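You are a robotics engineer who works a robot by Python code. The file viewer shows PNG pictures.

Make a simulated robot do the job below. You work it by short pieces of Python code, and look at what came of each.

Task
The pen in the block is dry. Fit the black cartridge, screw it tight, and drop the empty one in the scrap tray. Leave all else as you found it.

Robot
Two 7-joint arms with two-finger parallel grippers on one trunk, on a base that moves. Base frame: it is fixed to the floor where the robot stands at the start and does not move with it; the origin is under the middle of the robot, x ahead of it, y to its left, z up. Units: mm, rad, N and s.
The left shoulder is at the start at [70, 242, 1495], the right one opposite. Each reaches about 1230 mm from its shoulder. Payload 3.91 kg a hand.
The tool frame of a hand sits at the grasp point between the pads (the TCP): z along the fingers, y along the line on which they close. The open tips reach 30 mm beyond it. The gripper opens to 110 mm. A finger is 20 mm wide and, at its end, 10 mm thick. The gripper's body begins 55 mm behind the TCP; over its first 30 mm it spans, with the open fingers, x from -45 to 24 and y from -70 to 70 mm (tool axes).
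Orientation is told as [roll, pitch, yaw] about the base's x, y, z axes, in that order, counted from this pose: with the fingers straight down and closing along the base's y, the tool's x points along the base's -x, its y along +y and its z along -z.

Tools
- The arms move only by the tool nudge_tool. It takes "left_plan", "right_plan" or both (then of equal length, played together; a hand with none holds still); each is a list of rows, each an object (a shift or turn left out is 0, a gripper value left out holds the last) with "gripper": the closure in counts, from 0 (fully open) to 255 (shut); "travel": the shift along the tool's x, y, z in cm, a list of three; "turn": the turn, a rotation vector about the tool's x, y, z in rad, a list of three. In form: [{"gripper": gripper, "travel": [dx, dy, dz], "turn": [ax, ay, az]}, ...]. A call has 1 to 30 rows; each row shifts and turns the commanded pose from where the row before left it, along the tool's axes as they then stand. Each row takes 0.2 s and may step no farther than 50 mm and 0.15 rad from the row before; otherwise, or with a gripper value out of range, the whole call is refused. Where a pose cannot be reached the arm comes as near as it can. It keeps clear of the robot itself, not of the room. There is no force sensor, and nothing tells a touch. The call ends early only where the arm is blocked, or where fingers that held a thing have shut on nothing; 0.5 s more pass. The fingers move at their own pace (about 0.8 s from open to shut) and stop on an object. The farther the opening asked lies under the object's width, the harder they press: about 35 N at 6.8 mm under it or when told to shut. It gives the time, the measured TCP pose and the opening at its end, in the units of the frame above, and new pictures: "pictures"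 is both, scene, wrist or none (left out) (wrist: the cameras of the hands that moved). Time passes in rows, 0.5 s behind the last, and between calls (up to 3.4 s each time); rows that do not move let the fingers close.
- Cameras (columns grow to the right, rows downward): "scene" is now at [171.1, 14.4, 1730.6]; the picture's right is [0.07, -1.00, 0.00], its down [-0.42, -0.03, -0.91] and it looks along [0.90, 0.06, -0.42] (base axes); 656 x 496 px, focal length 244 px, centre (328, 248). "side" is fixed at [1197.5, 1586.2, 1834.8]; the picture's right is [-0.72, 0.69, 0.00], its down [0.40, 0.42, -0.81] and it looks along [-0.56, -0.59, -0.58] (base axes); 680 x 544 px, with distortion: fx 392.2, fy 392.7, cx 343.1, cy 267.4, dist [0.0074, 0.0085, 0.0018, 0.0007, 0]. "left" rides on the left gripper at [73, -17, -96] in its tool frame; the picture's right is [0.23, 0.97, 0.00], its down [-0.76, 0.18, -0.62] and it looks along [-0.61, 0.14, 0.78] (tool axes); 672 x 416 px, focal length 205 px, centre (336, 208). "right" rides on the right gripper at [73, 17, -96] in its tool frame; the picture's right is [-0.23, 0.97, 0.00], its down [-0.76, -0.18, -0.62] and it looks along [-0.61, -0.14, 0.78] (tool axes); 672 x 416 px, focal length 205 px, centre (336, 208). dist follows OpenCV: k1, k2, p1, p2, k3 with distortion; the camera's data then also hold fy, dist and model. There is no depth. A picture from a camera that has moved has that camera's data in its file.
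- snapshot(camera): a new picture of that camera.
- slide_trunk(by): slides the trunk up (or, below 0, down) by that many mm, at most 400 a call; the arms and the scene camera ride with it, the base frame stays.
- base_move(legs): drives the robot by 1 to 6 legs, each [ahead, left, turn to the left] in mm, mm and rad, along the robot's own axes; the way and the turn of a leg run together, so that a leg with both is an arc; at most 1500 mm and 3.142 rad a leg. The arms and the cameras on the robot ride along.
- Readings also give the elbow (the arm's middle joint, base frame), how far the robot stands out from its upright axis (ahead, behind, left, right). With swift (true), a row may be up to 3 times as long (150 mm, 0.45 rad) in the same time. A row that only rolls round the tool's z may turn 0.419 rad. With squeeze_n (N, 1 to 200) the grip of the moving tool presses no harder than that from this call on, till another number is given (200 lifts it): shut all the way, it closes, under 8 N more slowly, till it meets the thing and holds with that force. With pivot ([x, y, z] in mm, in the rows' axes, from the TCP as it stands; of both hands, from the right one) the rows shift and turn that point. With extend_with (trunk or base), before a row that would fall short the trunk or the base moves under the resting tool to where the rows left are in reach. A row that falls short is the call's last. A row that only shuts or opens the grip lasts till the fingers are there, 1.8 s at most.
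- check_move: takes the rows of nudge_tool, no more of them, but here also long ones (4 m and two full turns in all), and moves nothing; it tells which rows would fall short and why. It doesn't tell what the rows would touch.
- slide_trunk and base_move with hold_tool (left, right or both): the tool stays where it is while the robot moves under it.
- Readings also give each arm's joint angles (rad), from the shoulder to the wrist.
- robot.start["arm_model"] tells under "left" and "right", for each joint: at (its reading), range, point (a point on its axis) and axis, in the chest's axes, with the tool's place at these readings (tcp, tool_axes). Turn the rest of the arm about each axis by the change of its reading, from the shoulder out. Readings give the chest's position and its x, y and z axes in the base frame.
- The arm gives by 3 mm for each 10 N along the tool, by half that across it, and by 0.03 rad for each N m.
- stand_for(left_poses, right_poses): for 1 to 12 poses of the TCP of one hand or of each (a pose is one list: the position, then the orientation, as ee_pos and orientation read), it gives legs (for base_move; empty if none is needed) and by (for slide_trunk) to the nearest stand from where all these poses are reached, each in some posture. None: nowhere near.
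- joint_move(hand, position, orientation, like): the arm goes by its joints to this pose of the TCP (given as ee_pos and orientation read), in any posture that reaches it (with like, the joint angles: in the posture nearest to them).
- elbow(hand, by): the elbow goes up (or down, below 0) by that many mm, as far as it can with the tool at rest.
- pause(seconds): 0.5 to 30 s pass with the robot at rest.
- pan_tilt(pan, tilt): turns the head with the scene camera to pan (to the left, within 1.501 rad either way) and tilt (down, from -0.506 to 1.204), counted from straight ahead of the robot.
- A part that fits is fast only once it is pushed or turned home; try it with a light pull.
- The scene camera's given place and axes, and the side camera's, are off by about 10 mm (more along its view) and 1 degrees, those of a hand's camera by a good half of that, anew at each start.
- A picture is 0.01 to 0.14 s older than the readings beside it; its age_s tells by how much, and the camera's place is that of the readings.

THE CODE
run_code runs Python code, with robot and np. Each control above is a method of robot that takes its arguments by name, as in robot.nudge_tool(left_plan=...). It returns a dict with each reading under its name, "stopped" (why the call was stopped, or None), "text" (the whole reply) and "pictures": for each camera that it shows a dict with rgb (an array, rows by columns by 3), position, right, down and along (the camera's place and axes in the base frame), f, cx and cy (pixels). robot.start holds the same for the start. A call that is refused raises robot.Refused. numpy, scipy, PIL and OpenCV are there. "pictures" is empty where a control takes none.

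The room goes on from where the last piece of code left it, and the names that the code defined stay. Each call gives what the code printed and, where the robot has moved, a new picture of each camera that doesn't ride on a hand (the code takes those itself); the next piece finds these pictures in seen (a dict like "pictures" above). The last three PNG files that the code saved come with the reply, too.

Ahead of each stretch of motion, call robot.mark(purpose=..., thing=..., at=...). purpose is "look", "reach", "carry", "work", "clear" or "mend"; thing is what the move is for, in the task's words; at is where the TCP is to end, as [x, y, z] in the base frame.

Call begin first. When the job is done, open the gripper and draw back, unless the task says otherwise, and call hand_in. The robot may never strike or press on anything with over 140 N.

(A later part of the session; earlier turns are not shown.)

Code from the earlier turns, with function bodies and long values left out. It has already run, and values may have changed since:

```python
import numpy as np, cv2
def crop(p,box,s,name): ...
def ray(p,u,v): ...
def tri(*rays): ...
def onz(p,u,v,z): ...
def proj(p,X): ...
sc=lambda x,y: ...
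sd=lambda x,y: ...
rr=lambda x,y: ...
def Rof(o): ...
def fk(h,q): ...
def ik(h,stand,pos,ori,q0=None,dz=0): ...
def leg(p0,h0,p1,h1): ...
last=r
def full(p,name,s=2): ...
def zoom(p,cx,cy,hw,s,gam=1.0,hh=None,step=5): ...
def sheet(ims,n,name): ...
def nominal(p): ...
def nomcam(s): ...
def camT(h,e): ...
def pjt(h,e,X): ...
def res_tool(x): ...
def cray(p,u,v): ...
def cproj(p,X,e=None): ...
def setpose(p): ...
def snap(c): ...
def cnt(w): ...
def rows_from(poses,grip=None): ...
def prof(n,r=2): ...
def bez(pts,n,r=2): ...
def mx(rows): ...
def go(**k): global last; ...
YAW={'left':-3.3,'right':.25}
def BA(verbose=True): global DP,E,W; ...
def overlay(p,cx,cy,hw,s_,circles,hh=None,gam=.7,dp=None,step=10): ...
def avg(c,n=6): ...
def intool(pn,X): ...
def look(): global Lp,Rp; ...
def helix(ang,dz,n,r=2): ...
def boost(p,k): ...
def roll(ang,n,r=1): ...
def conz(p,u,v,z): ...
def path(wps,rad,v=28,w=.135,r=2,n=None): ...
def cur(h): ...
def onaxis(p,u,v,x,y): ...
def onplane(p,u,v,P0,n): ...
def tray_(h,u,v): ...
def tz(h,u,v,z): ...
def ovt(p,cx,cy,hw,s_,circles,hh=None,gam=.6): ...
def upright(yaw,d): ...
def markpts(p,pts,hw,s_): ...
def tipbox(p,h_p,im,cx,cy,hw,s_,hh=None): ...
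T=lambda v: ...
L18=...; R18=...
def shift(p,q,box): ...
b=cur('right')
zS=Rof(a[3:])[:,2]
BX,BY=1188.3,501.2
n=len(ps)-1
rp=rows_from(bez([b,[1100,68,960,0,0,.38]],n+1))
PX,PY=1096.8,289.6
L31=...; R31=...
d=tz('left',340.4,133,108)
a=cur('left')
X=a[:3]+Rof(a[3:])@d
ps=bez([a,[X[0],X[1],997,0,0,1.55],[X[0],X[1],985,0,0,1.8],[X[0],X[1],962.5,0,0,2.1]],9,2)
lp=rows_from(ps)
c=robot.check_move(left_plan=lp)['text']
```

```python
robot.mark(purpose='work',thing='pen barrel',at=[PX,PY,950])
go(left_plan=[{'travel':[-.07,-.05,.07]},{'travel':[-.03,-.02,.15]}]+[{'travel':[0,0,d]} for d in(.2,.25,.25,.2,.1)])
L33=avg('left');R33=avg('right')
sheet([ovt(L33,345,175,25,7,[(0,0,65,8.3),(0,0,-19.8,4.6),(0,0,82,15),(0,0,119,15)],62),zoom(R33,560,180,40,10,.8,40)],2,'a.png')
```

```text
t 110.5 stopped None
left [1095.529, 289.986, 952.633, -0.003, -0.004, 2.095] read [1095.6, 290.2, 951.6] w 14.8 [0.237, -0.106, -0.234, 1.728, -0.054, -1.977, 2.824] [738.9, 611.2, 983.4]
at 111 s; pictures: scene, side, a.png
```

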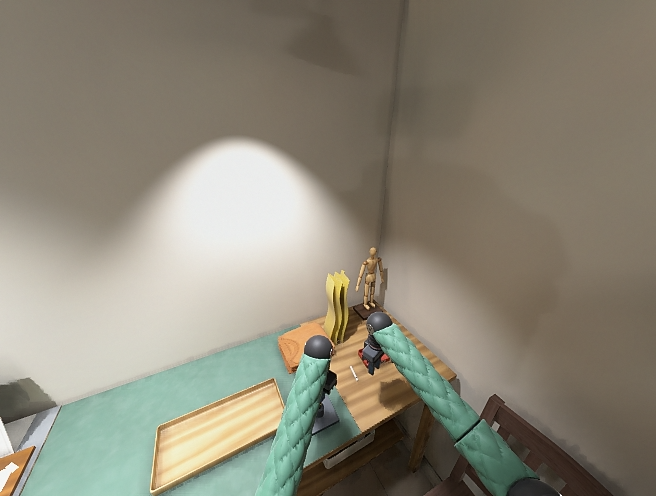

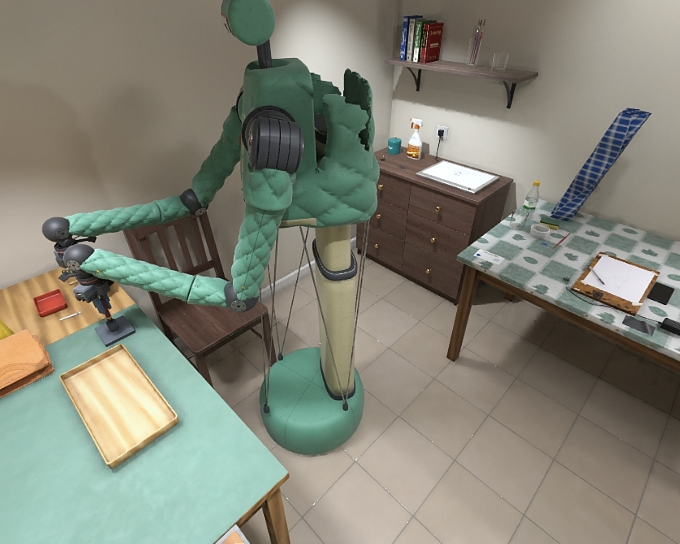

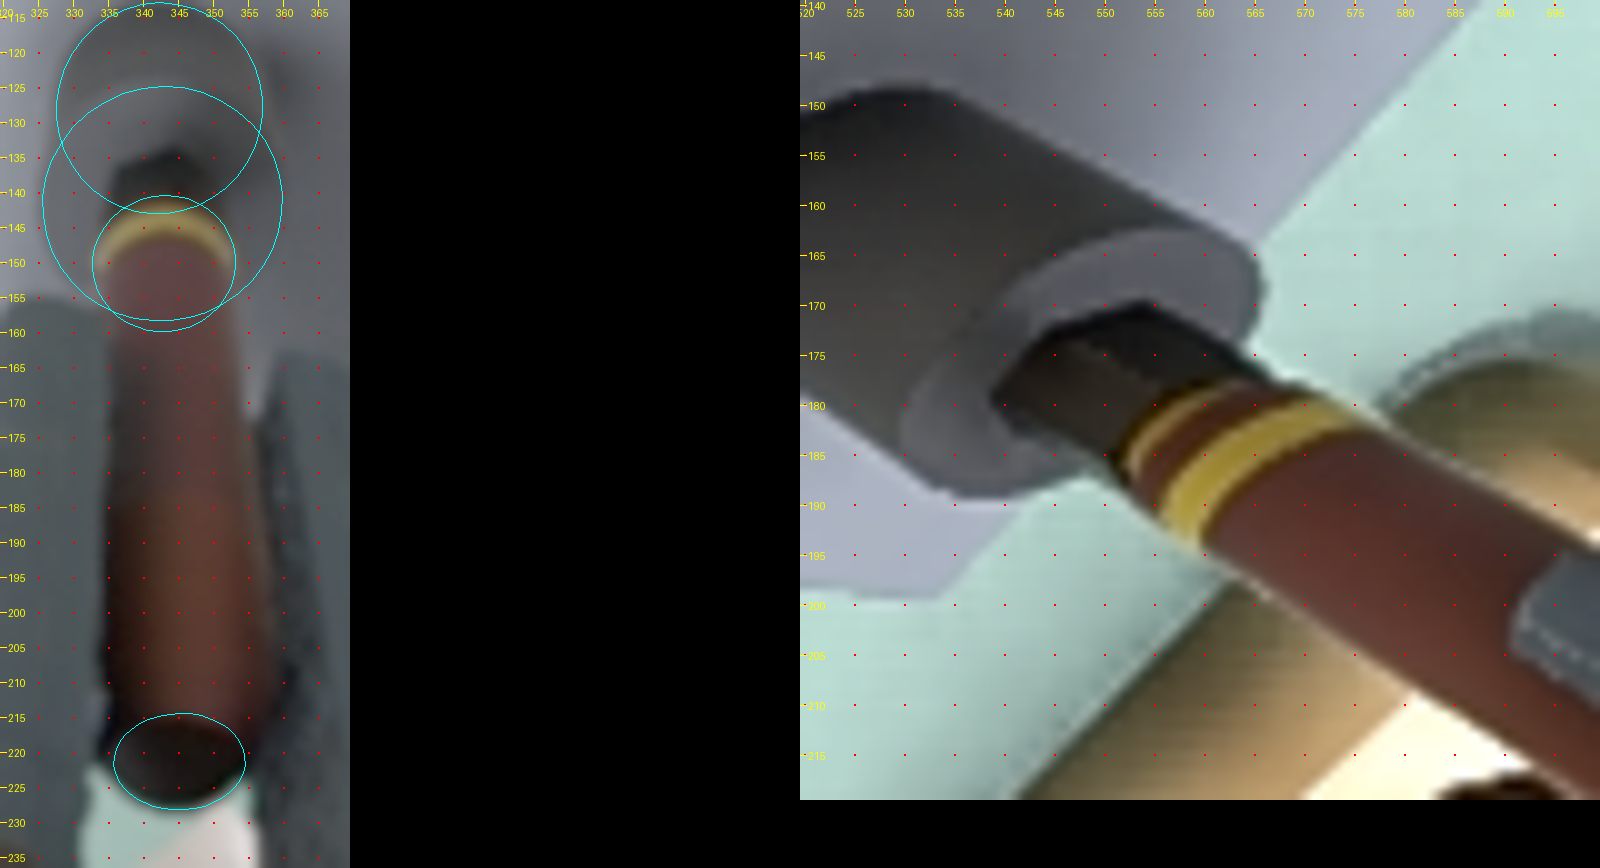

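```python
robot.mark(purpose='work',thing='pen barrel',at=[PX,PY,951])
lp=helix(-6.42,-.3,24); lp[0]['travel'][:2]=[.07,-.03]
YAW['left']-=6.42; go(left_plan=lp,swift=True)
def plate(p):
    return shift(R33,p,(480,110,600,135))
def look2(ps_):
    sheet([zoom(boost(p,2),555,180,20,12,.8) for p in ps_],len(ps_),'b.png')
    sheet([ovt(Lp,345,175,25,5,[(0,0,65,8.3),(0,0,-19.8,4.6),(0,0,81,15),(0,0,118,15)],62),zoom(Rp,550,175,110,4,.8,78,10)],2,'a.png')
Lp=L34=avg('left');Rp=R34=avg('right'); look2([R33,R34])
```

```text
t 115.7 stopped None
left [1097.125, 290.715, 951.082, 0.004, 0.001, -4.321] read [1097.2, 289.9, 950.7] w 14.7 [1.0, 0.576, -1.489, 1.731, 1.054, -1.414, -2.648] [1104.2, 789.1, 1240.8]
at 116 s; pictures: scene, side, b.png, a.png
```

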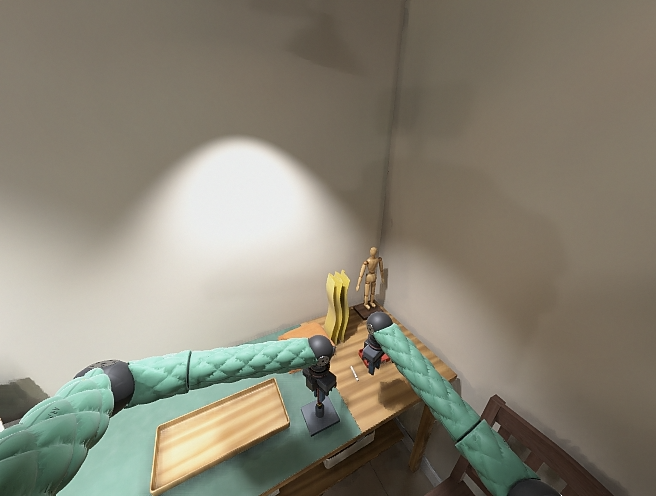

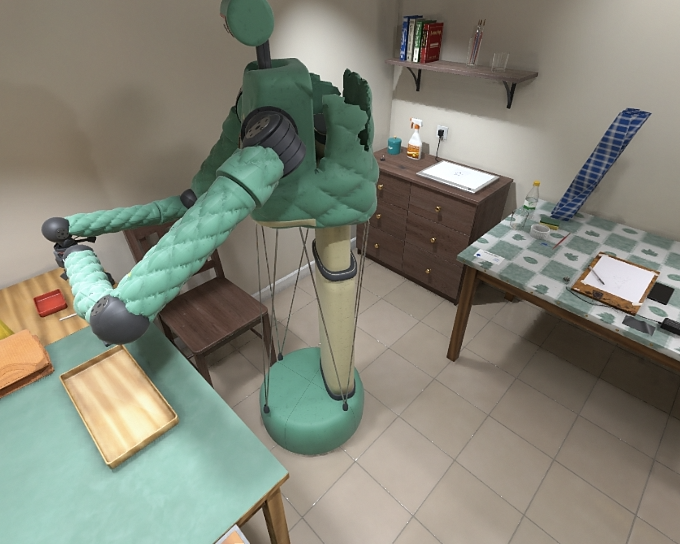

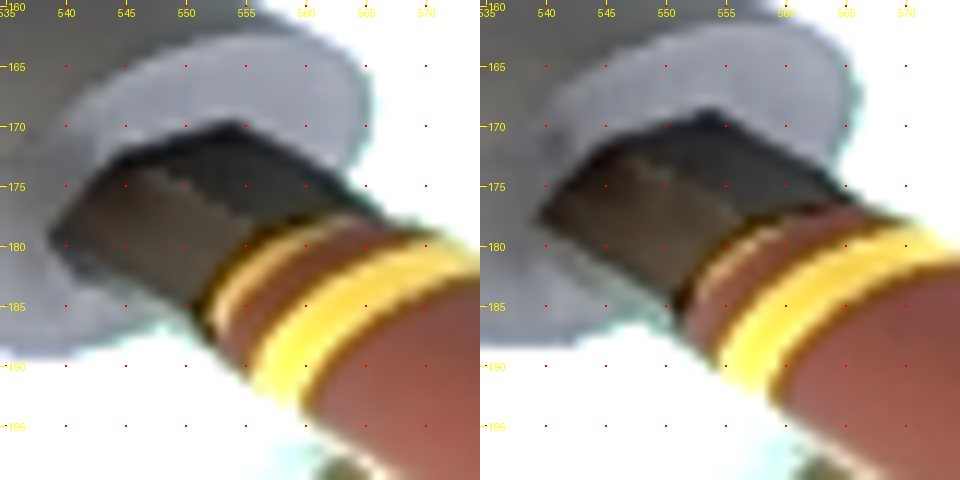

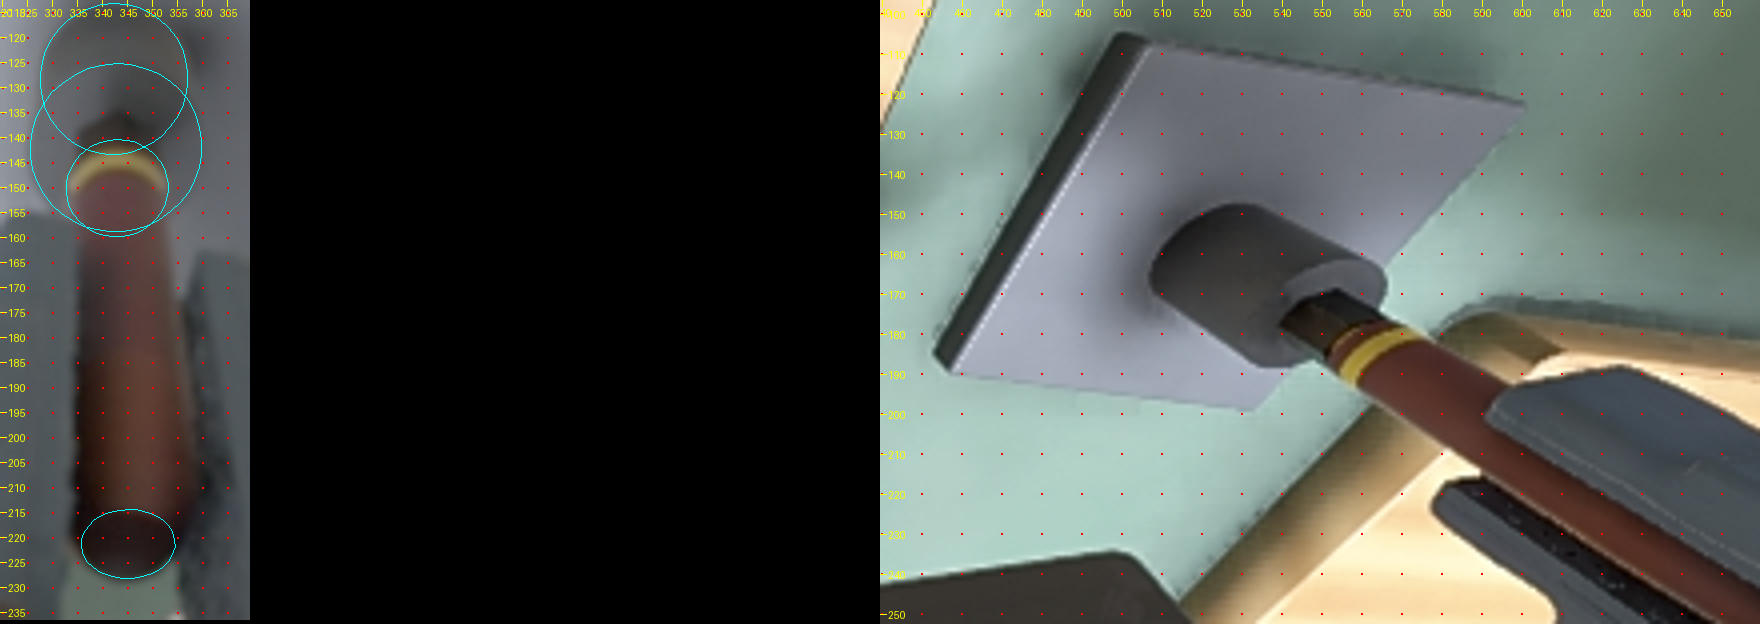

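```python
robot.mark(purpose='work',thing='pen barrel',at=[PX,PY,948.5])
YAW['left']+=6.42; go(left_plan=[{'gripper':cnt(32)}]+roll(6.42,17))
YAW['left']-=6.42; go(left_plan=[{'gripper':255}]+helix(-6.42,-1.5,24),swift=True)
Lp=L35=avg('left');Rp=R35=avg('right'); look2([R33,R34,R35])
```

```text
t 120.1 stopped None
left [1096.273, 290.53, 949.954, 0.006, -0.004, 2.101] read [1096.1, 289.7, 949.5] w 31.9 [0.234, -0.124, -0.213, 1.726, -0.072, -1.976, 2.806] [731.9, 604.0, 982.3]
t 126.5 stopped None
left [1097.915, 291.18, 949.384, 0.012, -0.0, -4.323] read [1097.3, 290.2, 949.3] w 14.7 [1.004, 0.578, -1.496, 1.724, 1.063, -1.403, -2.655] [1105.5, 785.3, 1243.2]
at 126 s; pictures: scene, side, b.png, a.png
```

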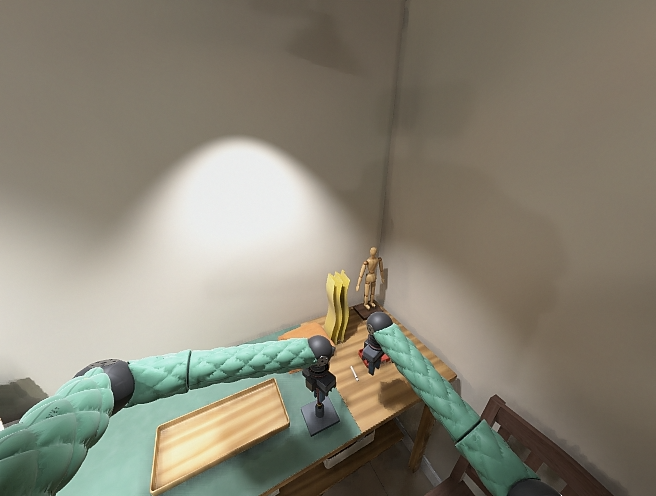

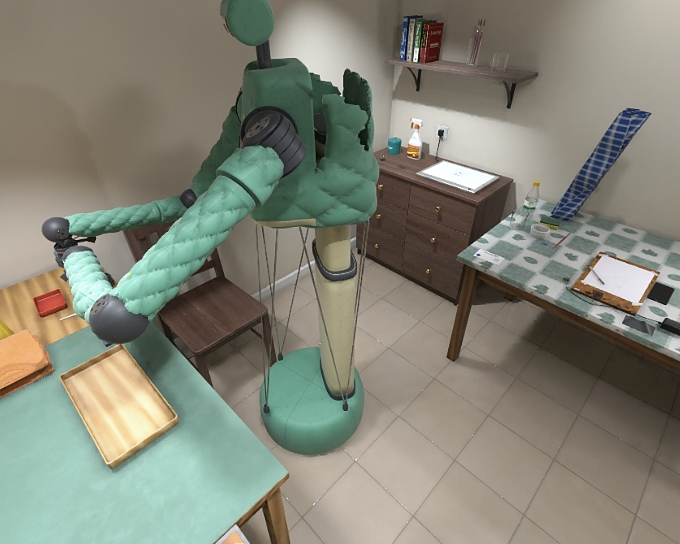

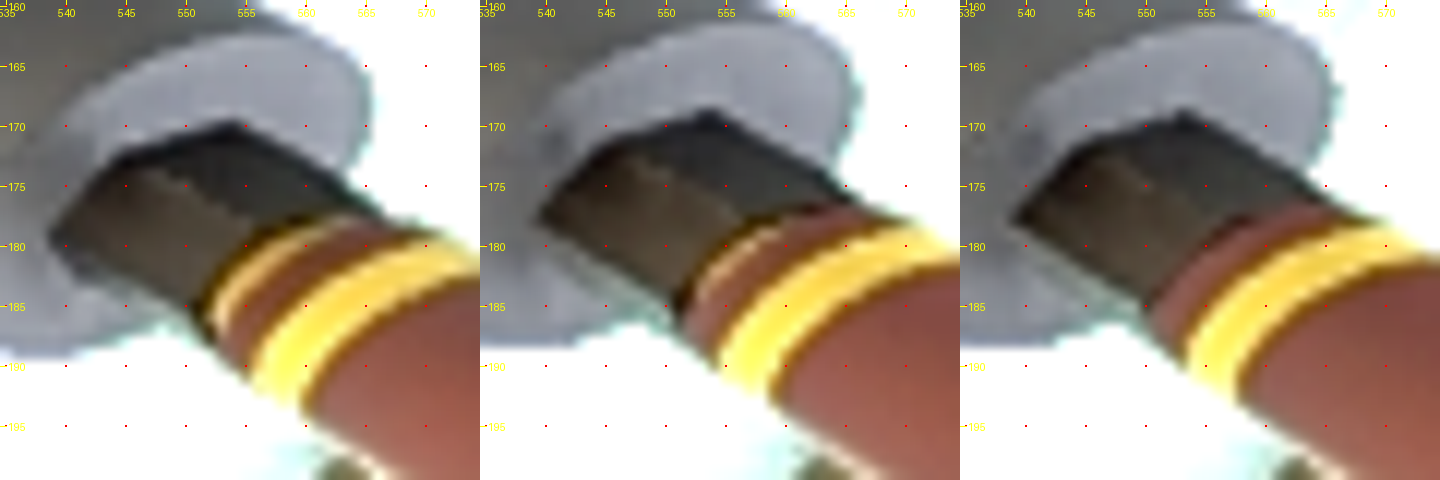

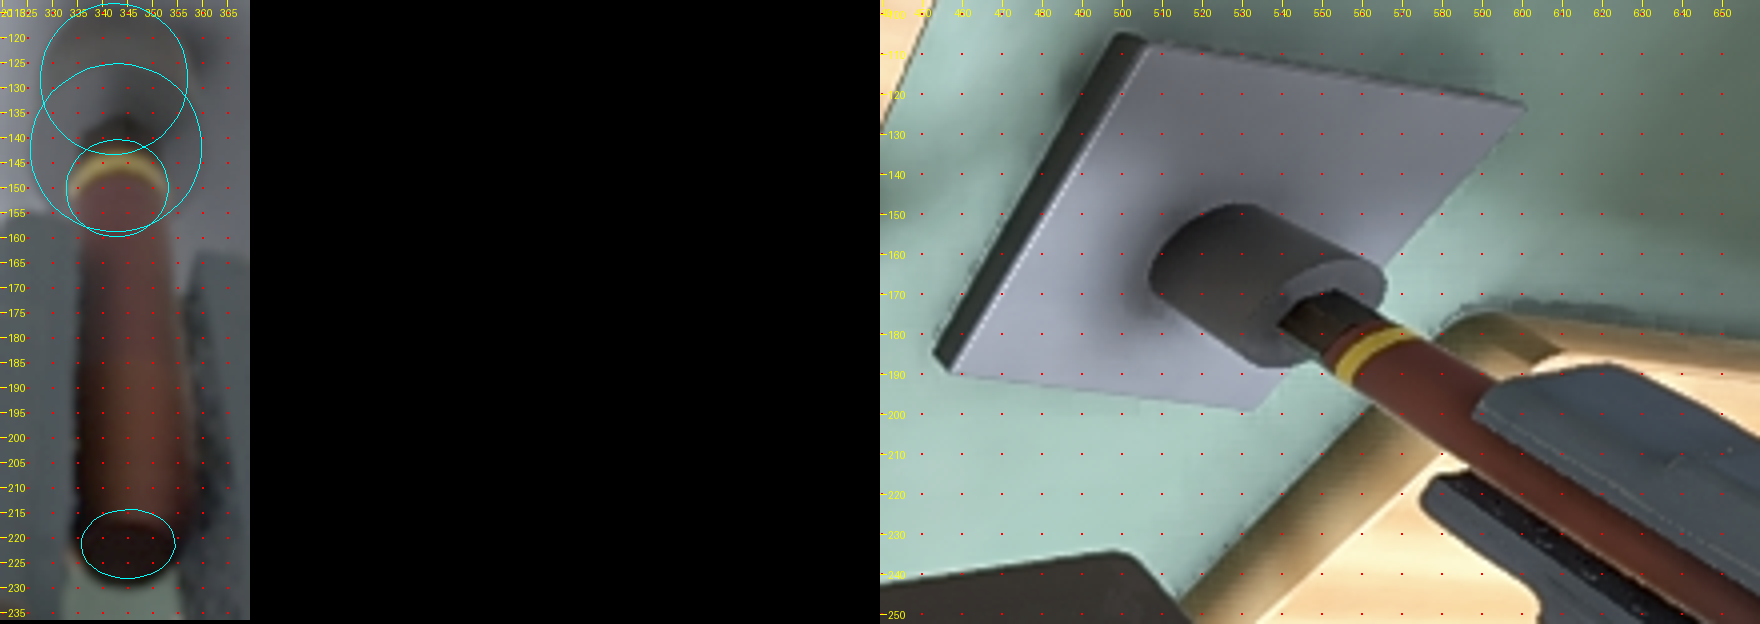

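```python
robot.mark(purpose='work',thing='pen barrel',at=[PX,PY,947])
YAW['left']+=6.42; go(left_plan=[{'gripper':cnt(32)}]+roll(6.42,17))
YAW['left']-=3.8; go(left_plan=[{'gripper':255}]+helix(-3.8,-2.5,17),swift=True)
Lp=L36=avg('left');Rp=R36=avg('right'); look2([R34,R35,R36])
def blk(p): return [shift(R35,p,b)[0].tolist() for b in((490,98,515,118),(588,114,608,130),(448,176,468,196),(575,168,612,180))]
print(blk(R36))
```

```text
t 130.8 stopped None
left [1097.084, 291.179, 947.99, 0.006, -0.003, 2.103] read [1095.7, 291.2, 948.0] w 31.5 [0.234, -0.105, -0.229, 1.723, -0.045, -1.969, 2.831] [737.4, 612.2, 980.2]
t 135.2 stopped None
left [1096.891, 290.858, 948.411, -0.005, -0.001, -1.705] read [1096.2, 291.3, 947.9] w 14.8 [0.67, 0.487, -1.047, 1.723, 0.808, -1.665, -0.223] [1016.1, 789.5, 1120.9]
[[0.11, -0.01], [-0.67, -0.29], [0.14, 0.12], [-0.45, 0.06]]
at 135 s; pictures: scene, side, b.png, a.png
```

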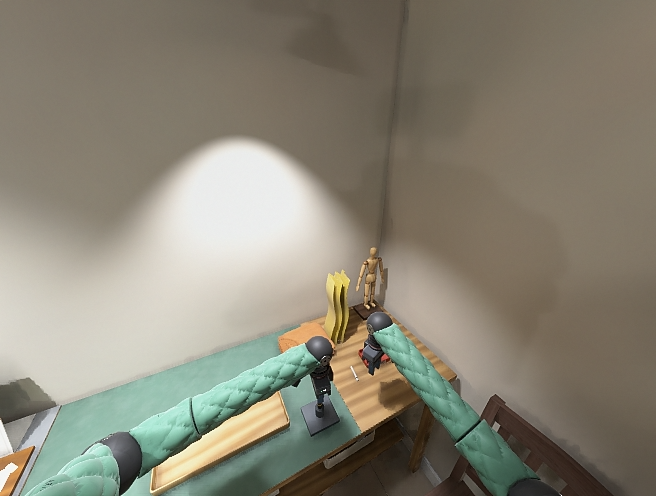

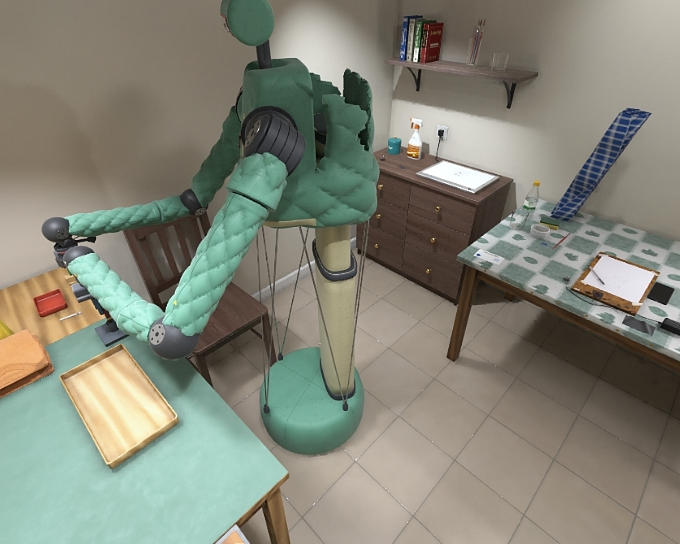

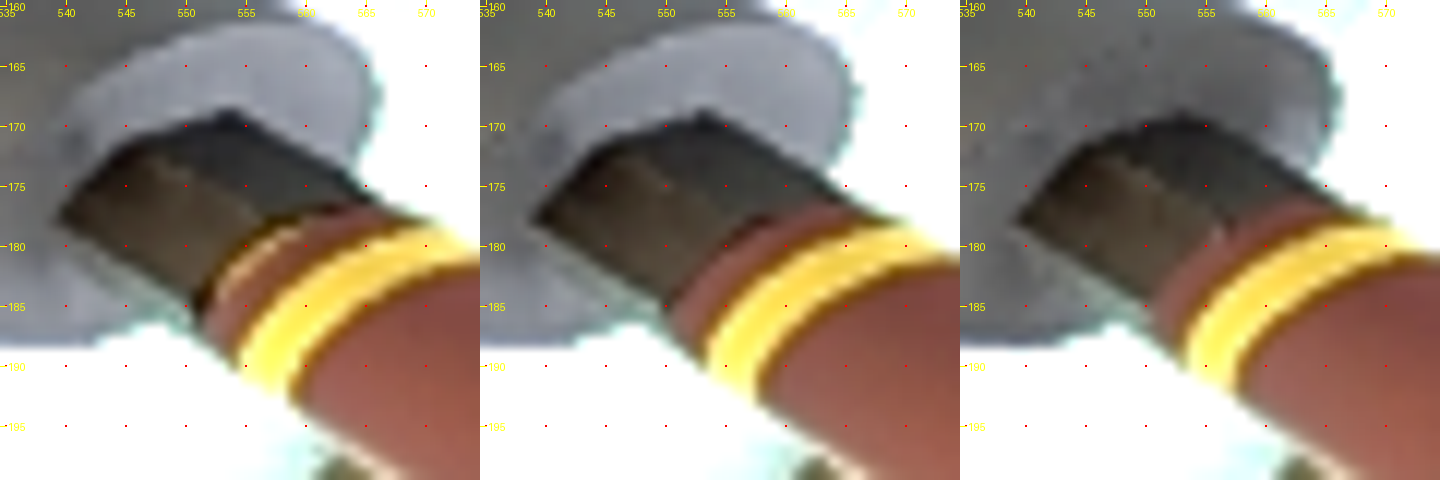

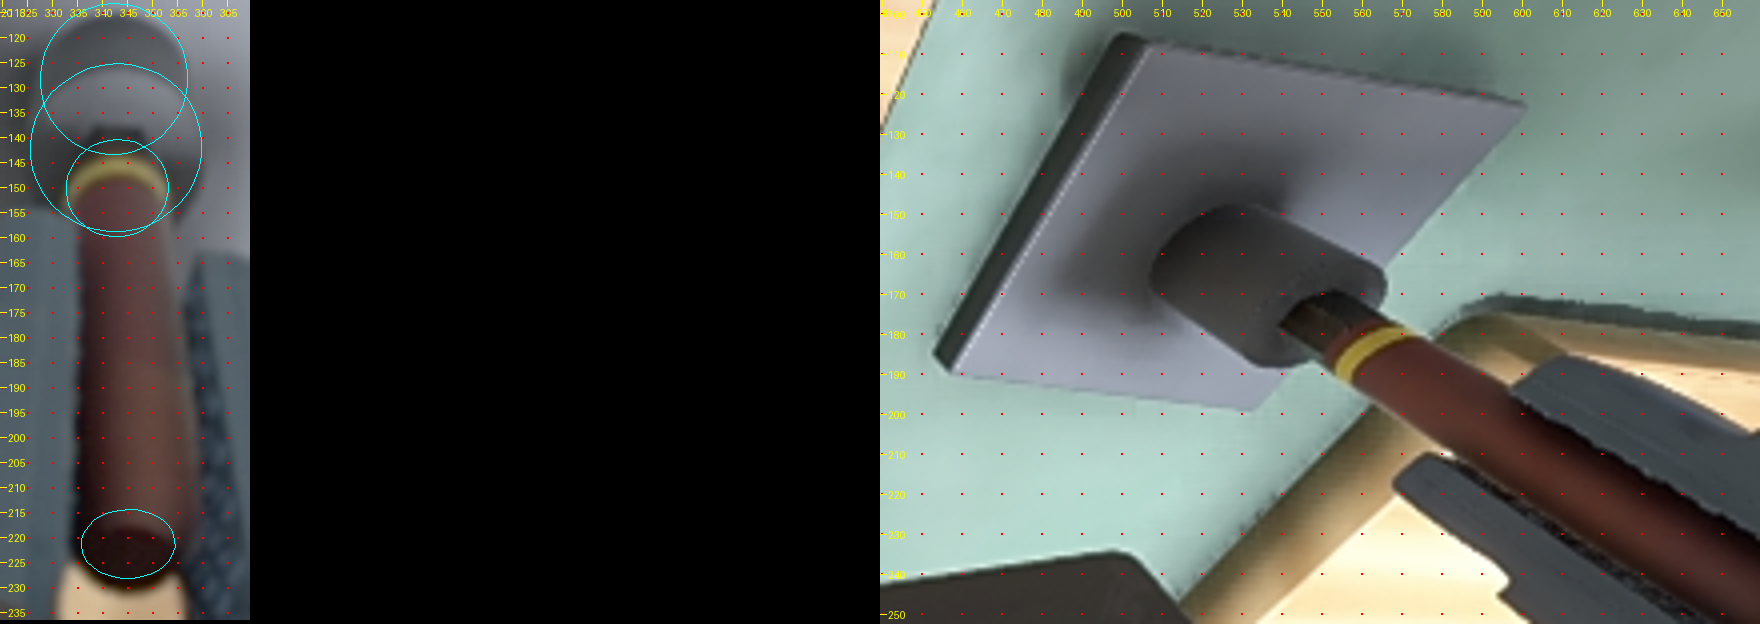

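```python
TL=[L36];TR=[R36]
def turned(p):
    try: b=np.array(blk(p)[:3]); return np.abs(b).max()>1.5,b.tolist()
    except Exception: return True,None
for k in range(3):
    YAW['left']-=.88; go(left_plan=helix(-.88,-.1,7,1))
    Lp=avg('left');Rp=avg('right'); TL.append(Lp);TR.append(Rp); tu=turned(Rp); print(tu)
    if tu[0] or last['stopped']: break
look2(TR)
sheet([zoom(boost(p,1.5),345,220,16,12,.7) for p in TL],4,'c.png')
```

```text
t 136.9 stopped None
left [1098.049, 290.9, 947.357, 0.001, -0.009, -2.587] read [1097.4, 291.4, 947.2] w 14.8 [0.789, 0.538, -1.211, 1.724, 0.911, -1.566, -1.028] [1054.4, 795.2, 1164.2]
(np.False_, [[-0.1, -0.01], [-0.54, -0.14], [0.09, 0.08]])
t 138.6 stopped None
left [1097.147, 290.931, 946.916, 0.006, 0.0, -3.463] read [1097.3, 291.2, 947.1] w 14.8 [0.899, 0.565, -1.361, 1.726, 0.986, -1.478, -1.841] [1081.9, 793.6, 1204.8]
(np.False_, [[0.13, 0.06], [-0.72, -0.17], [0.22, 0.17]])
t 140.5 stopped None
left [1097.767, 291.253, 947.296, 0.011, 0.002, -4.337] read [1097.1, 290.9, 946.9] w 14.9 [0.998, 0.578, -1.496, 1.724, 1.058, -1.401, -2.669] [1104.8, 786.3, 1242.8]
(np.False_, [[-0.0, 0.04], [-0.29, 0.01], [-0.05, -0.02]])
at 141 s; pictures: scene, side, b.png, a.png, c.png
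```

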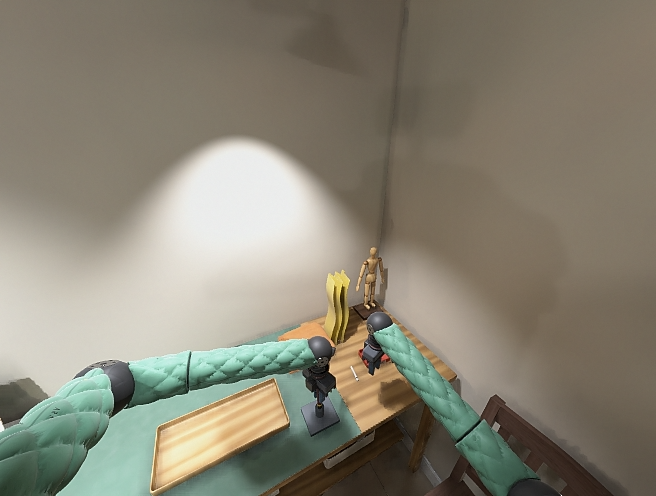

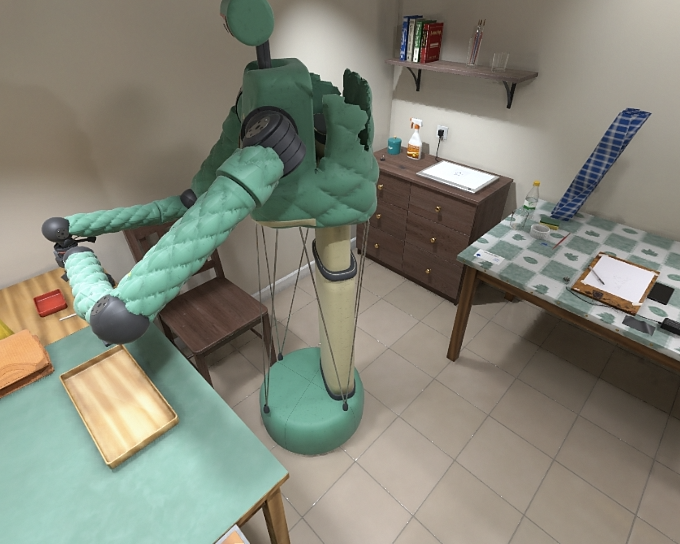

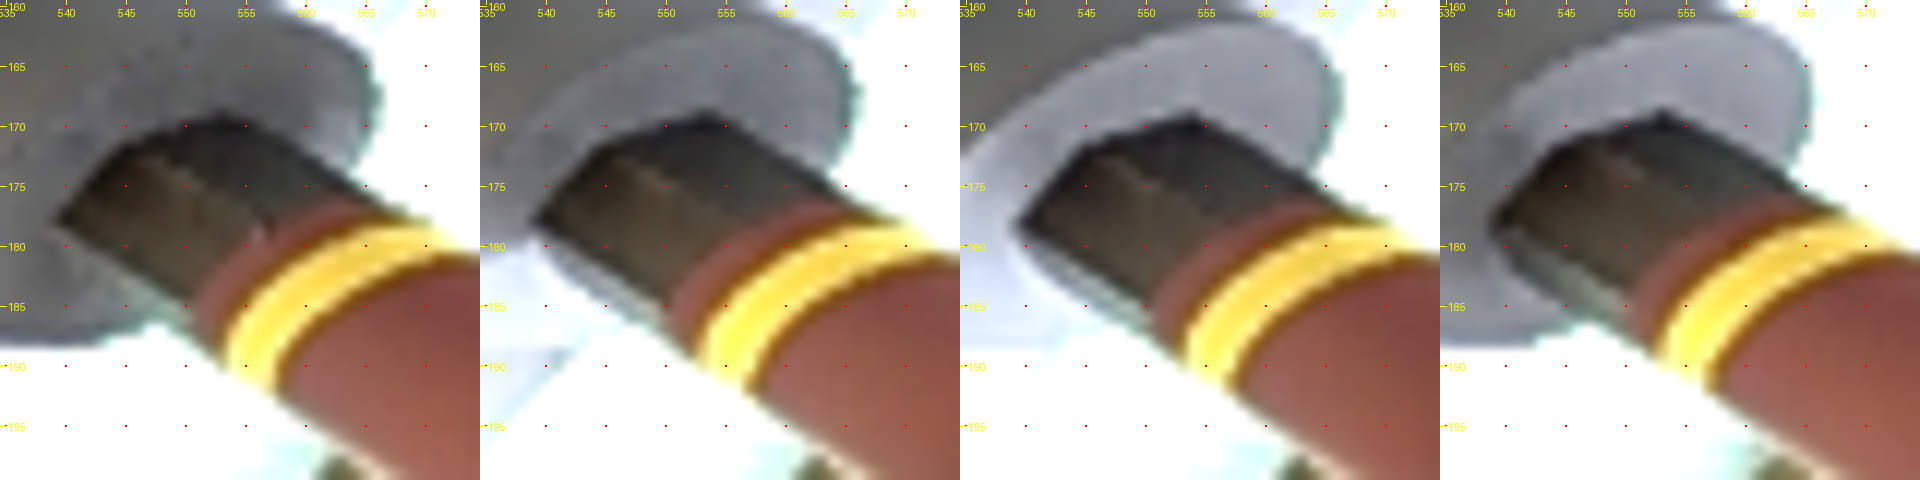

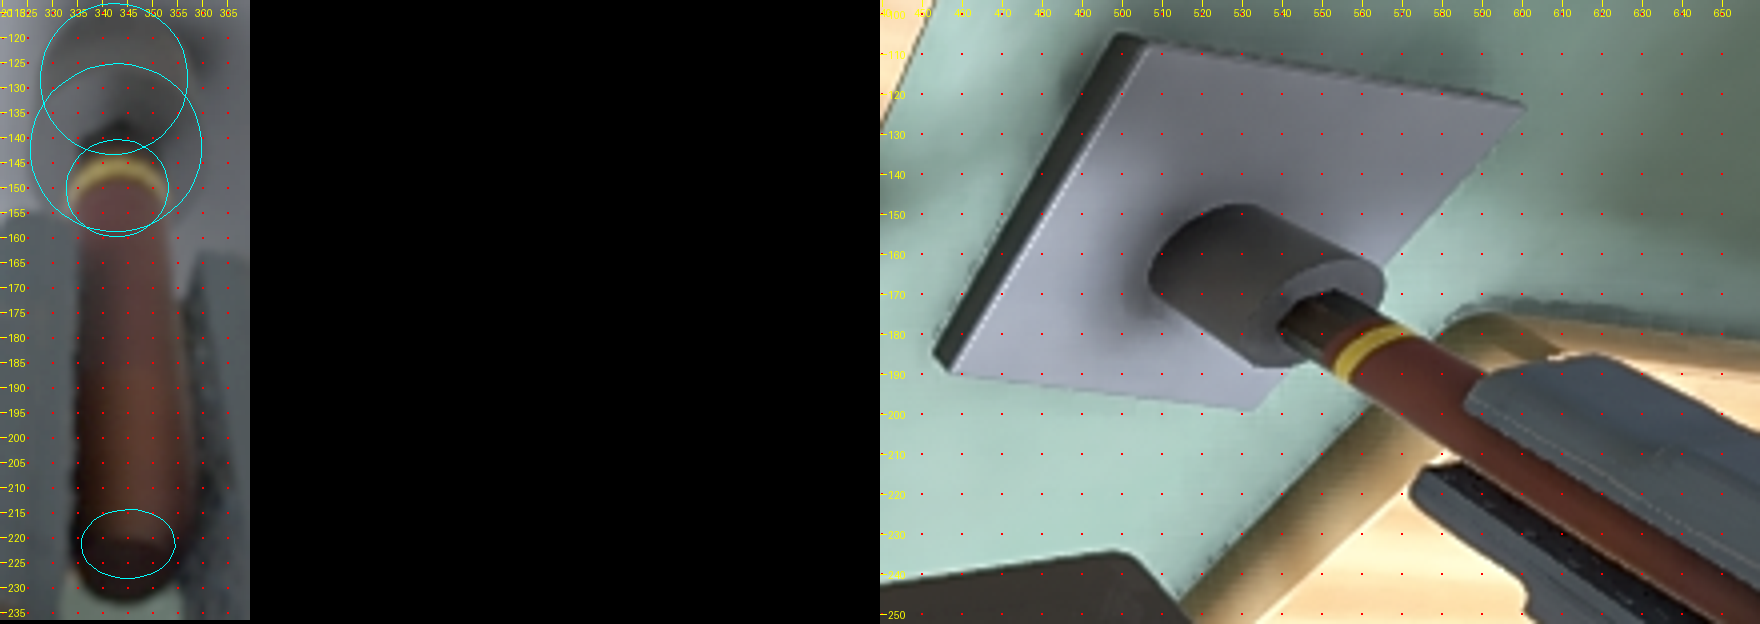

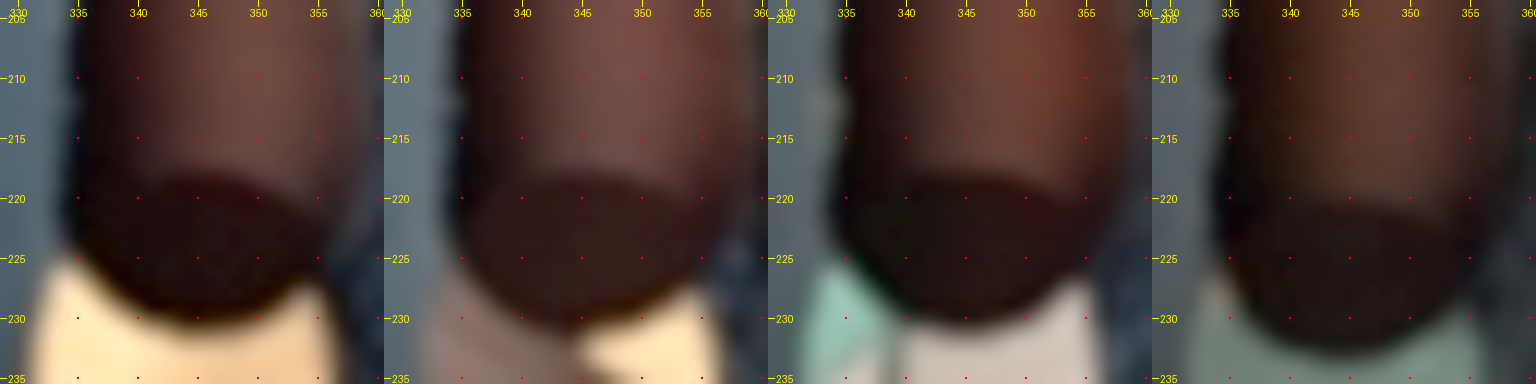

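```python
YAW['left']-=.3; go(left_plan=roll(-.3,4,1))
L38=avg('left');R38=avg('right'); print(turned(R38))
sheet([zoom(boost(p,2),555,180,20,10,.8) for p in (TR[-2],TR[-1],R38)]+[zoom(boost(p,1.5),345,220,20,10,.7) for p in (TL[-2],TL[-1],L38)],3,'c.png')
```

```text
t 141.7 stopped None
left [1098.277, 292.25, 946.77, 0.003, 0.002, -4.64] read [1097.3, 292.0, 946.5] w 15.5 [1.031, 0.579, -1.541, 1.726, 1.073, -1.379, -2.953] [1110.3, 783.0, 1253.6]
(np.False_, [[0.47, -0.29], [-0.78, -0.52], [0.16, 0.05]])
at 142 s; pictures: scene, side, c.png
```

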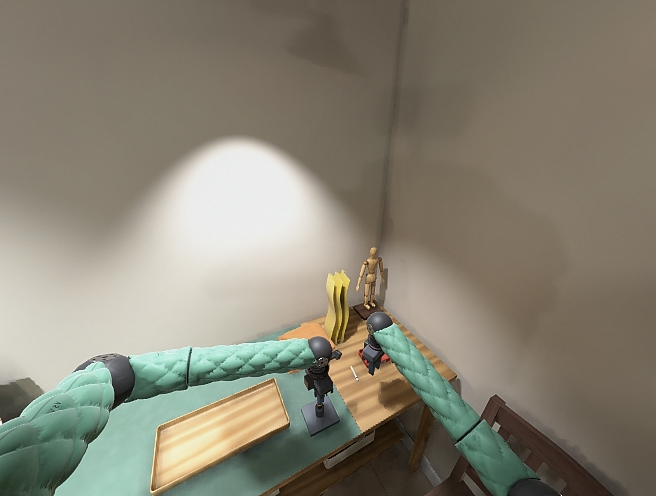

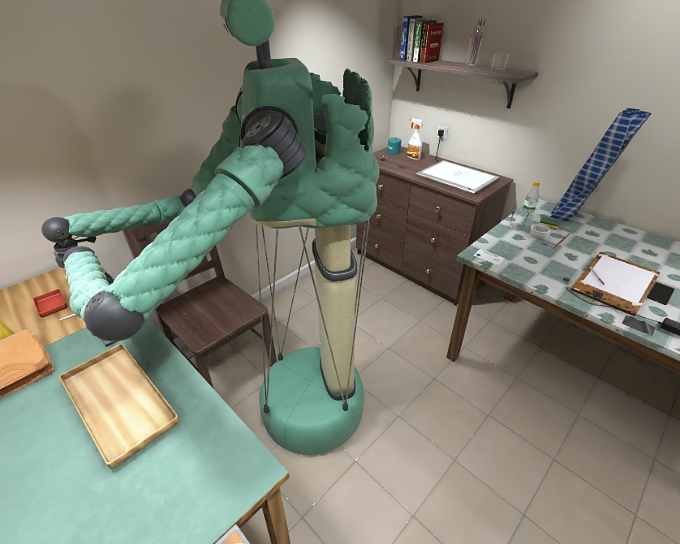

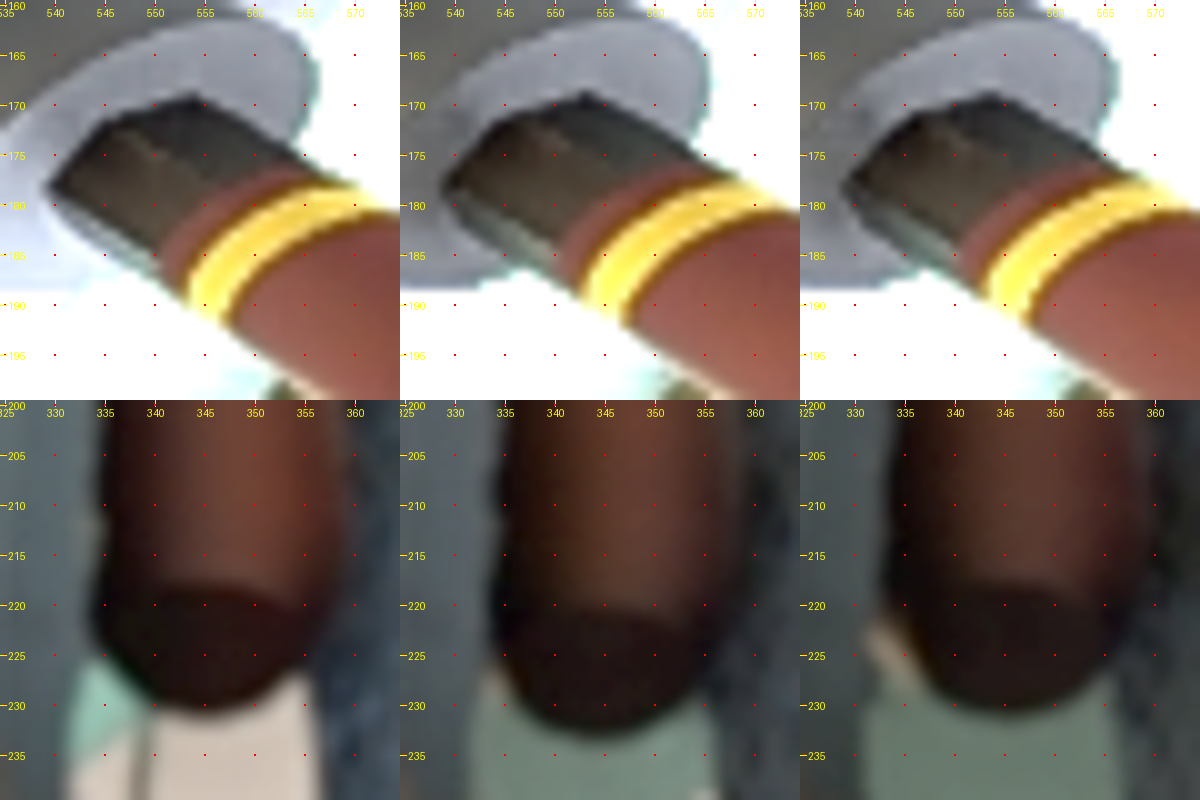

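```python
e1=tri(cray(R18,312,127.5),cray(L18,369,130)); e2=tri(cray(R18,330.5,155),cray(L18,336,109.5)); print(e1,e2)
print('still there',[cproj(R38,e[0]).round() for e in(e1,e2)])
C=(e1[0]+e2[0])/2; dv=e2[0]-e1[0]; yw=float(np.arctan2(dv[1],dv[0])); print(C,yw)
a=cur('left'); b=cur('right')
lp=[{'gripper':cnt(40)}]+rows_from(path([a,np.r_[a[:3]+[0,0,95],0,0,a[5]+.1],[1110,430,1050,0,0,a[5]+.5]],[35],n=11))
rp=rows_from(bez([b,[C[0],C[1],930,0,0,yw+.1],[C[0],C[1],856,0,0,yw]],12))
c=robot.check_move(left_plan=lp,right_plan=rp)['text']; print(c,mx(lp),mx(rp))
if 'every row' in c:
    robot.mark(purpose='reach',thing='empty cartridge',at=[float(C[0]),float(C[1]),850])
    YAW.update(left=a[5]+.5,right=yw); go(left_plan=lp,right_plan=rp,squeeze_n=15)
    R39=avg('right'); full(R39,'a.png'); ovt(R39,335,180,40,7,[(0,0,33,1),(30,0,33,1),(-30,0,33,1)],70).save('b.png')
```

```text
(array([1155. ,   96.9,  823.7]), [0.3, 0.3]) (array([1222.2,   89.2,  823.8]), [0.5, 0.5])
still there [array([348., 177.]), array([334., 217.])]
[1188.6    93.05  823.75] -0.11408577916815946
every row is in reach (np.float64(24.576144083136455), np.float64(0.07274551346383656)) (np.float64(17.009007472278203), np.float64(0.07018090583452793))
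t 145.2 stopped None
left [1108.988, 428.021, 1049.917, -0.001, 0.001, -4.138] read [1108.5, 427.5, 1049.4] w 40.6 [1.04, 0.862, -1.431, 2.018, 1.138, -1.477, -2.487] [1102.1, 927.5, 1308.9]
right [1188.301, 91.655, 856.67, -0.002, 0.001, -0.117] read [1188.6, 91.3, 857.1] w 26.3 [0.63, 0.112, -0.607, 1.103, 0.419, -1.587, 0.093] [678.0, 121.5, 1078.4]
at 145 s; pictures: scene, side, a.png, b.png
```

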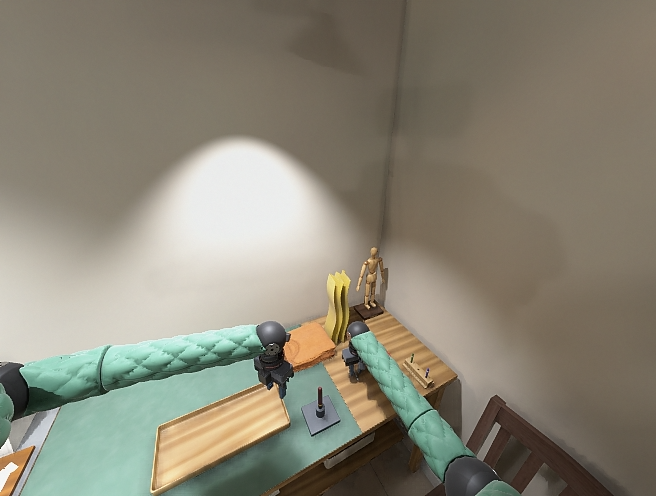

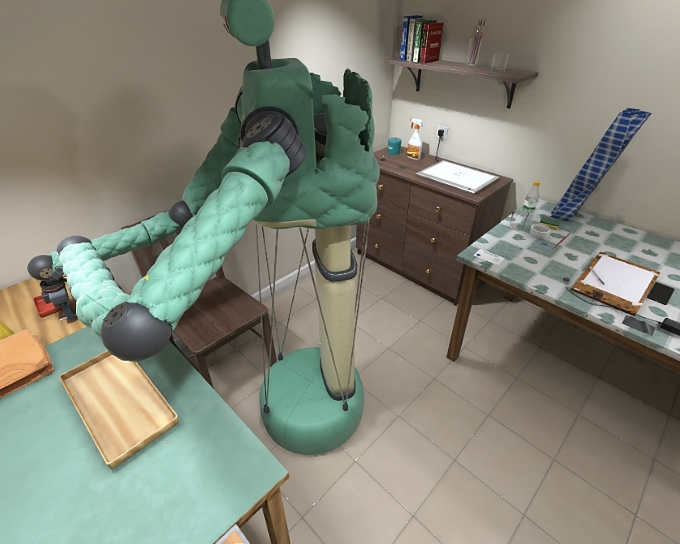

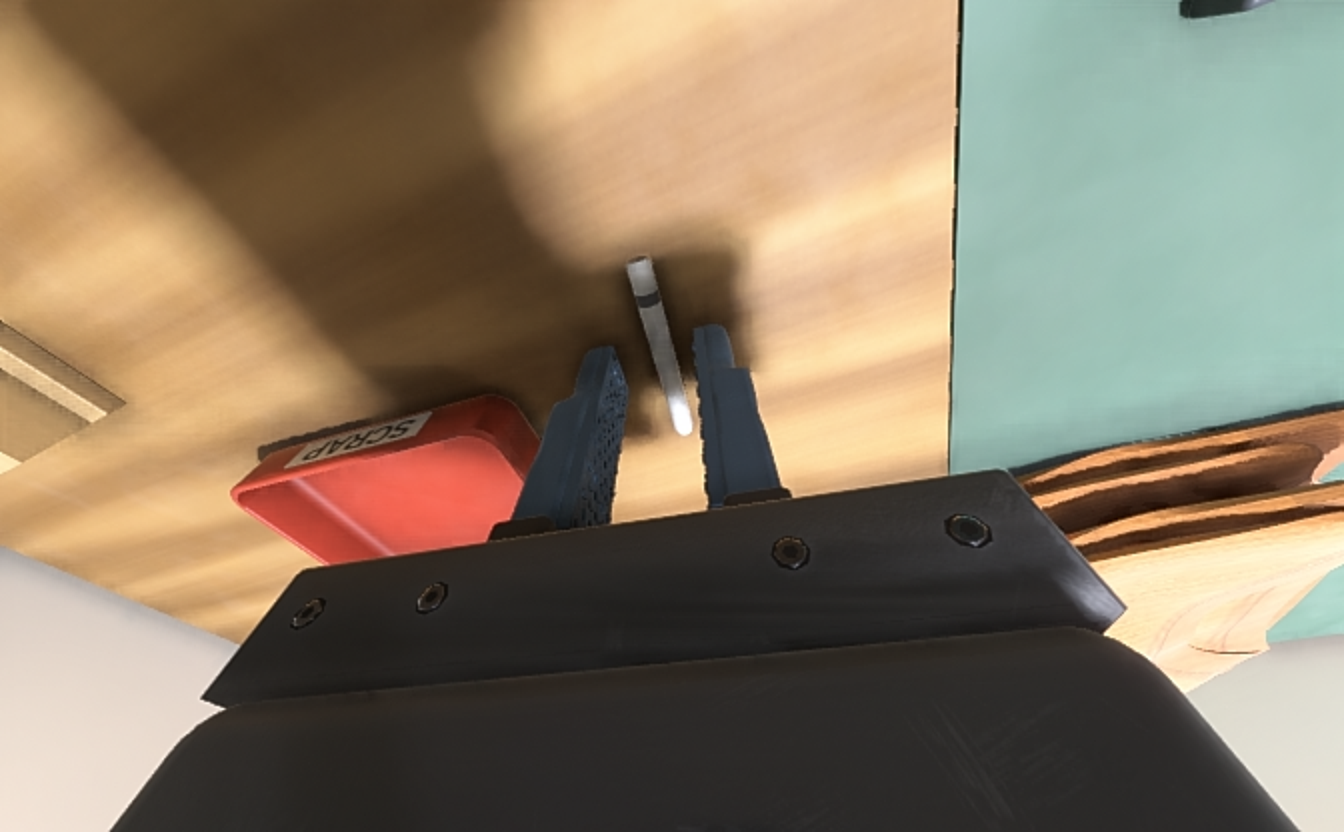

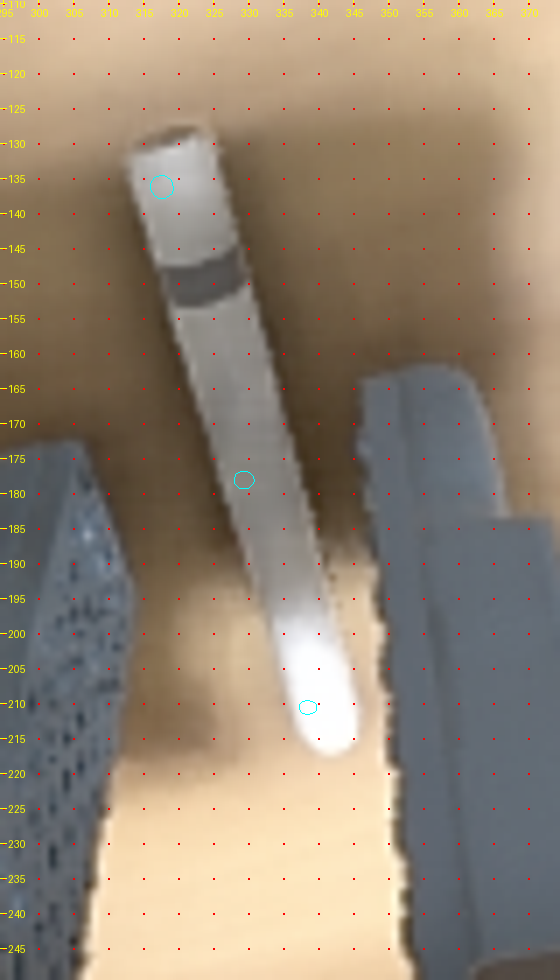

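```python
b=cur('right'); b[:3]+=Rof(b[3:])@[0,1.8,6.3]
ps=bez([b,b+[0,0,65,0,0,-.2],[1224,-30,915,0,0,-.75],[1224,-30,862,0,0,-.95]],12)
print([p[:3].round().tolist() for p in ps])
rp=[{'travel':[0,.12,.35]},{'travel':[0,.06,.28]},{'gripper':255}]+rows_from(ps)
c=robot.check_move(right_plan=rp)['text']; print(c,mx(rp))
if 'every row' in c:
    robot.mark(purpose='carry',thing='empty cartridge',at=[1224,-30,862])
    YAW.update(right=-.95); go(right_plan=rp,squeeze_n=15)
    R40=avg('right'); full(R40,'a.png')
```

```text
[[1189.0, 93.0, 850.0], [1189.0, 93.0, 857.0], [1189.0, 90.0, 868.0], [1192.0, 81.0, 882.0], [1196.0, 67.0, 892.0], [1201.0, 50.0, 898.0], [1206.0, 32.0, 900.0], [1212.0, 13.0, 900.0], [1216.0, -3.0, 895.0], [1220.0, -17.0, 887.0], [1223.0, -27.0, 876.0], [1224.0, -30.0, 867.0], [1224.0, -30.0, 862.0]]
every row is in reach (np.float64(19.189021976465924), np.float64(0.09453652702590369))
t 150.3 stopped None
right [1223.054, -29.331, 862.578, 0.003, -0.001, -0.945] read [1222.8, -29.0, 862.7] w 6.1 [0.759, 0.059, -0.386, 0.801, 0.304, -1.499, 0.679] [735.0, 114.6, 1127.3]
at 150 s; pictures: scene, side, a.png
```

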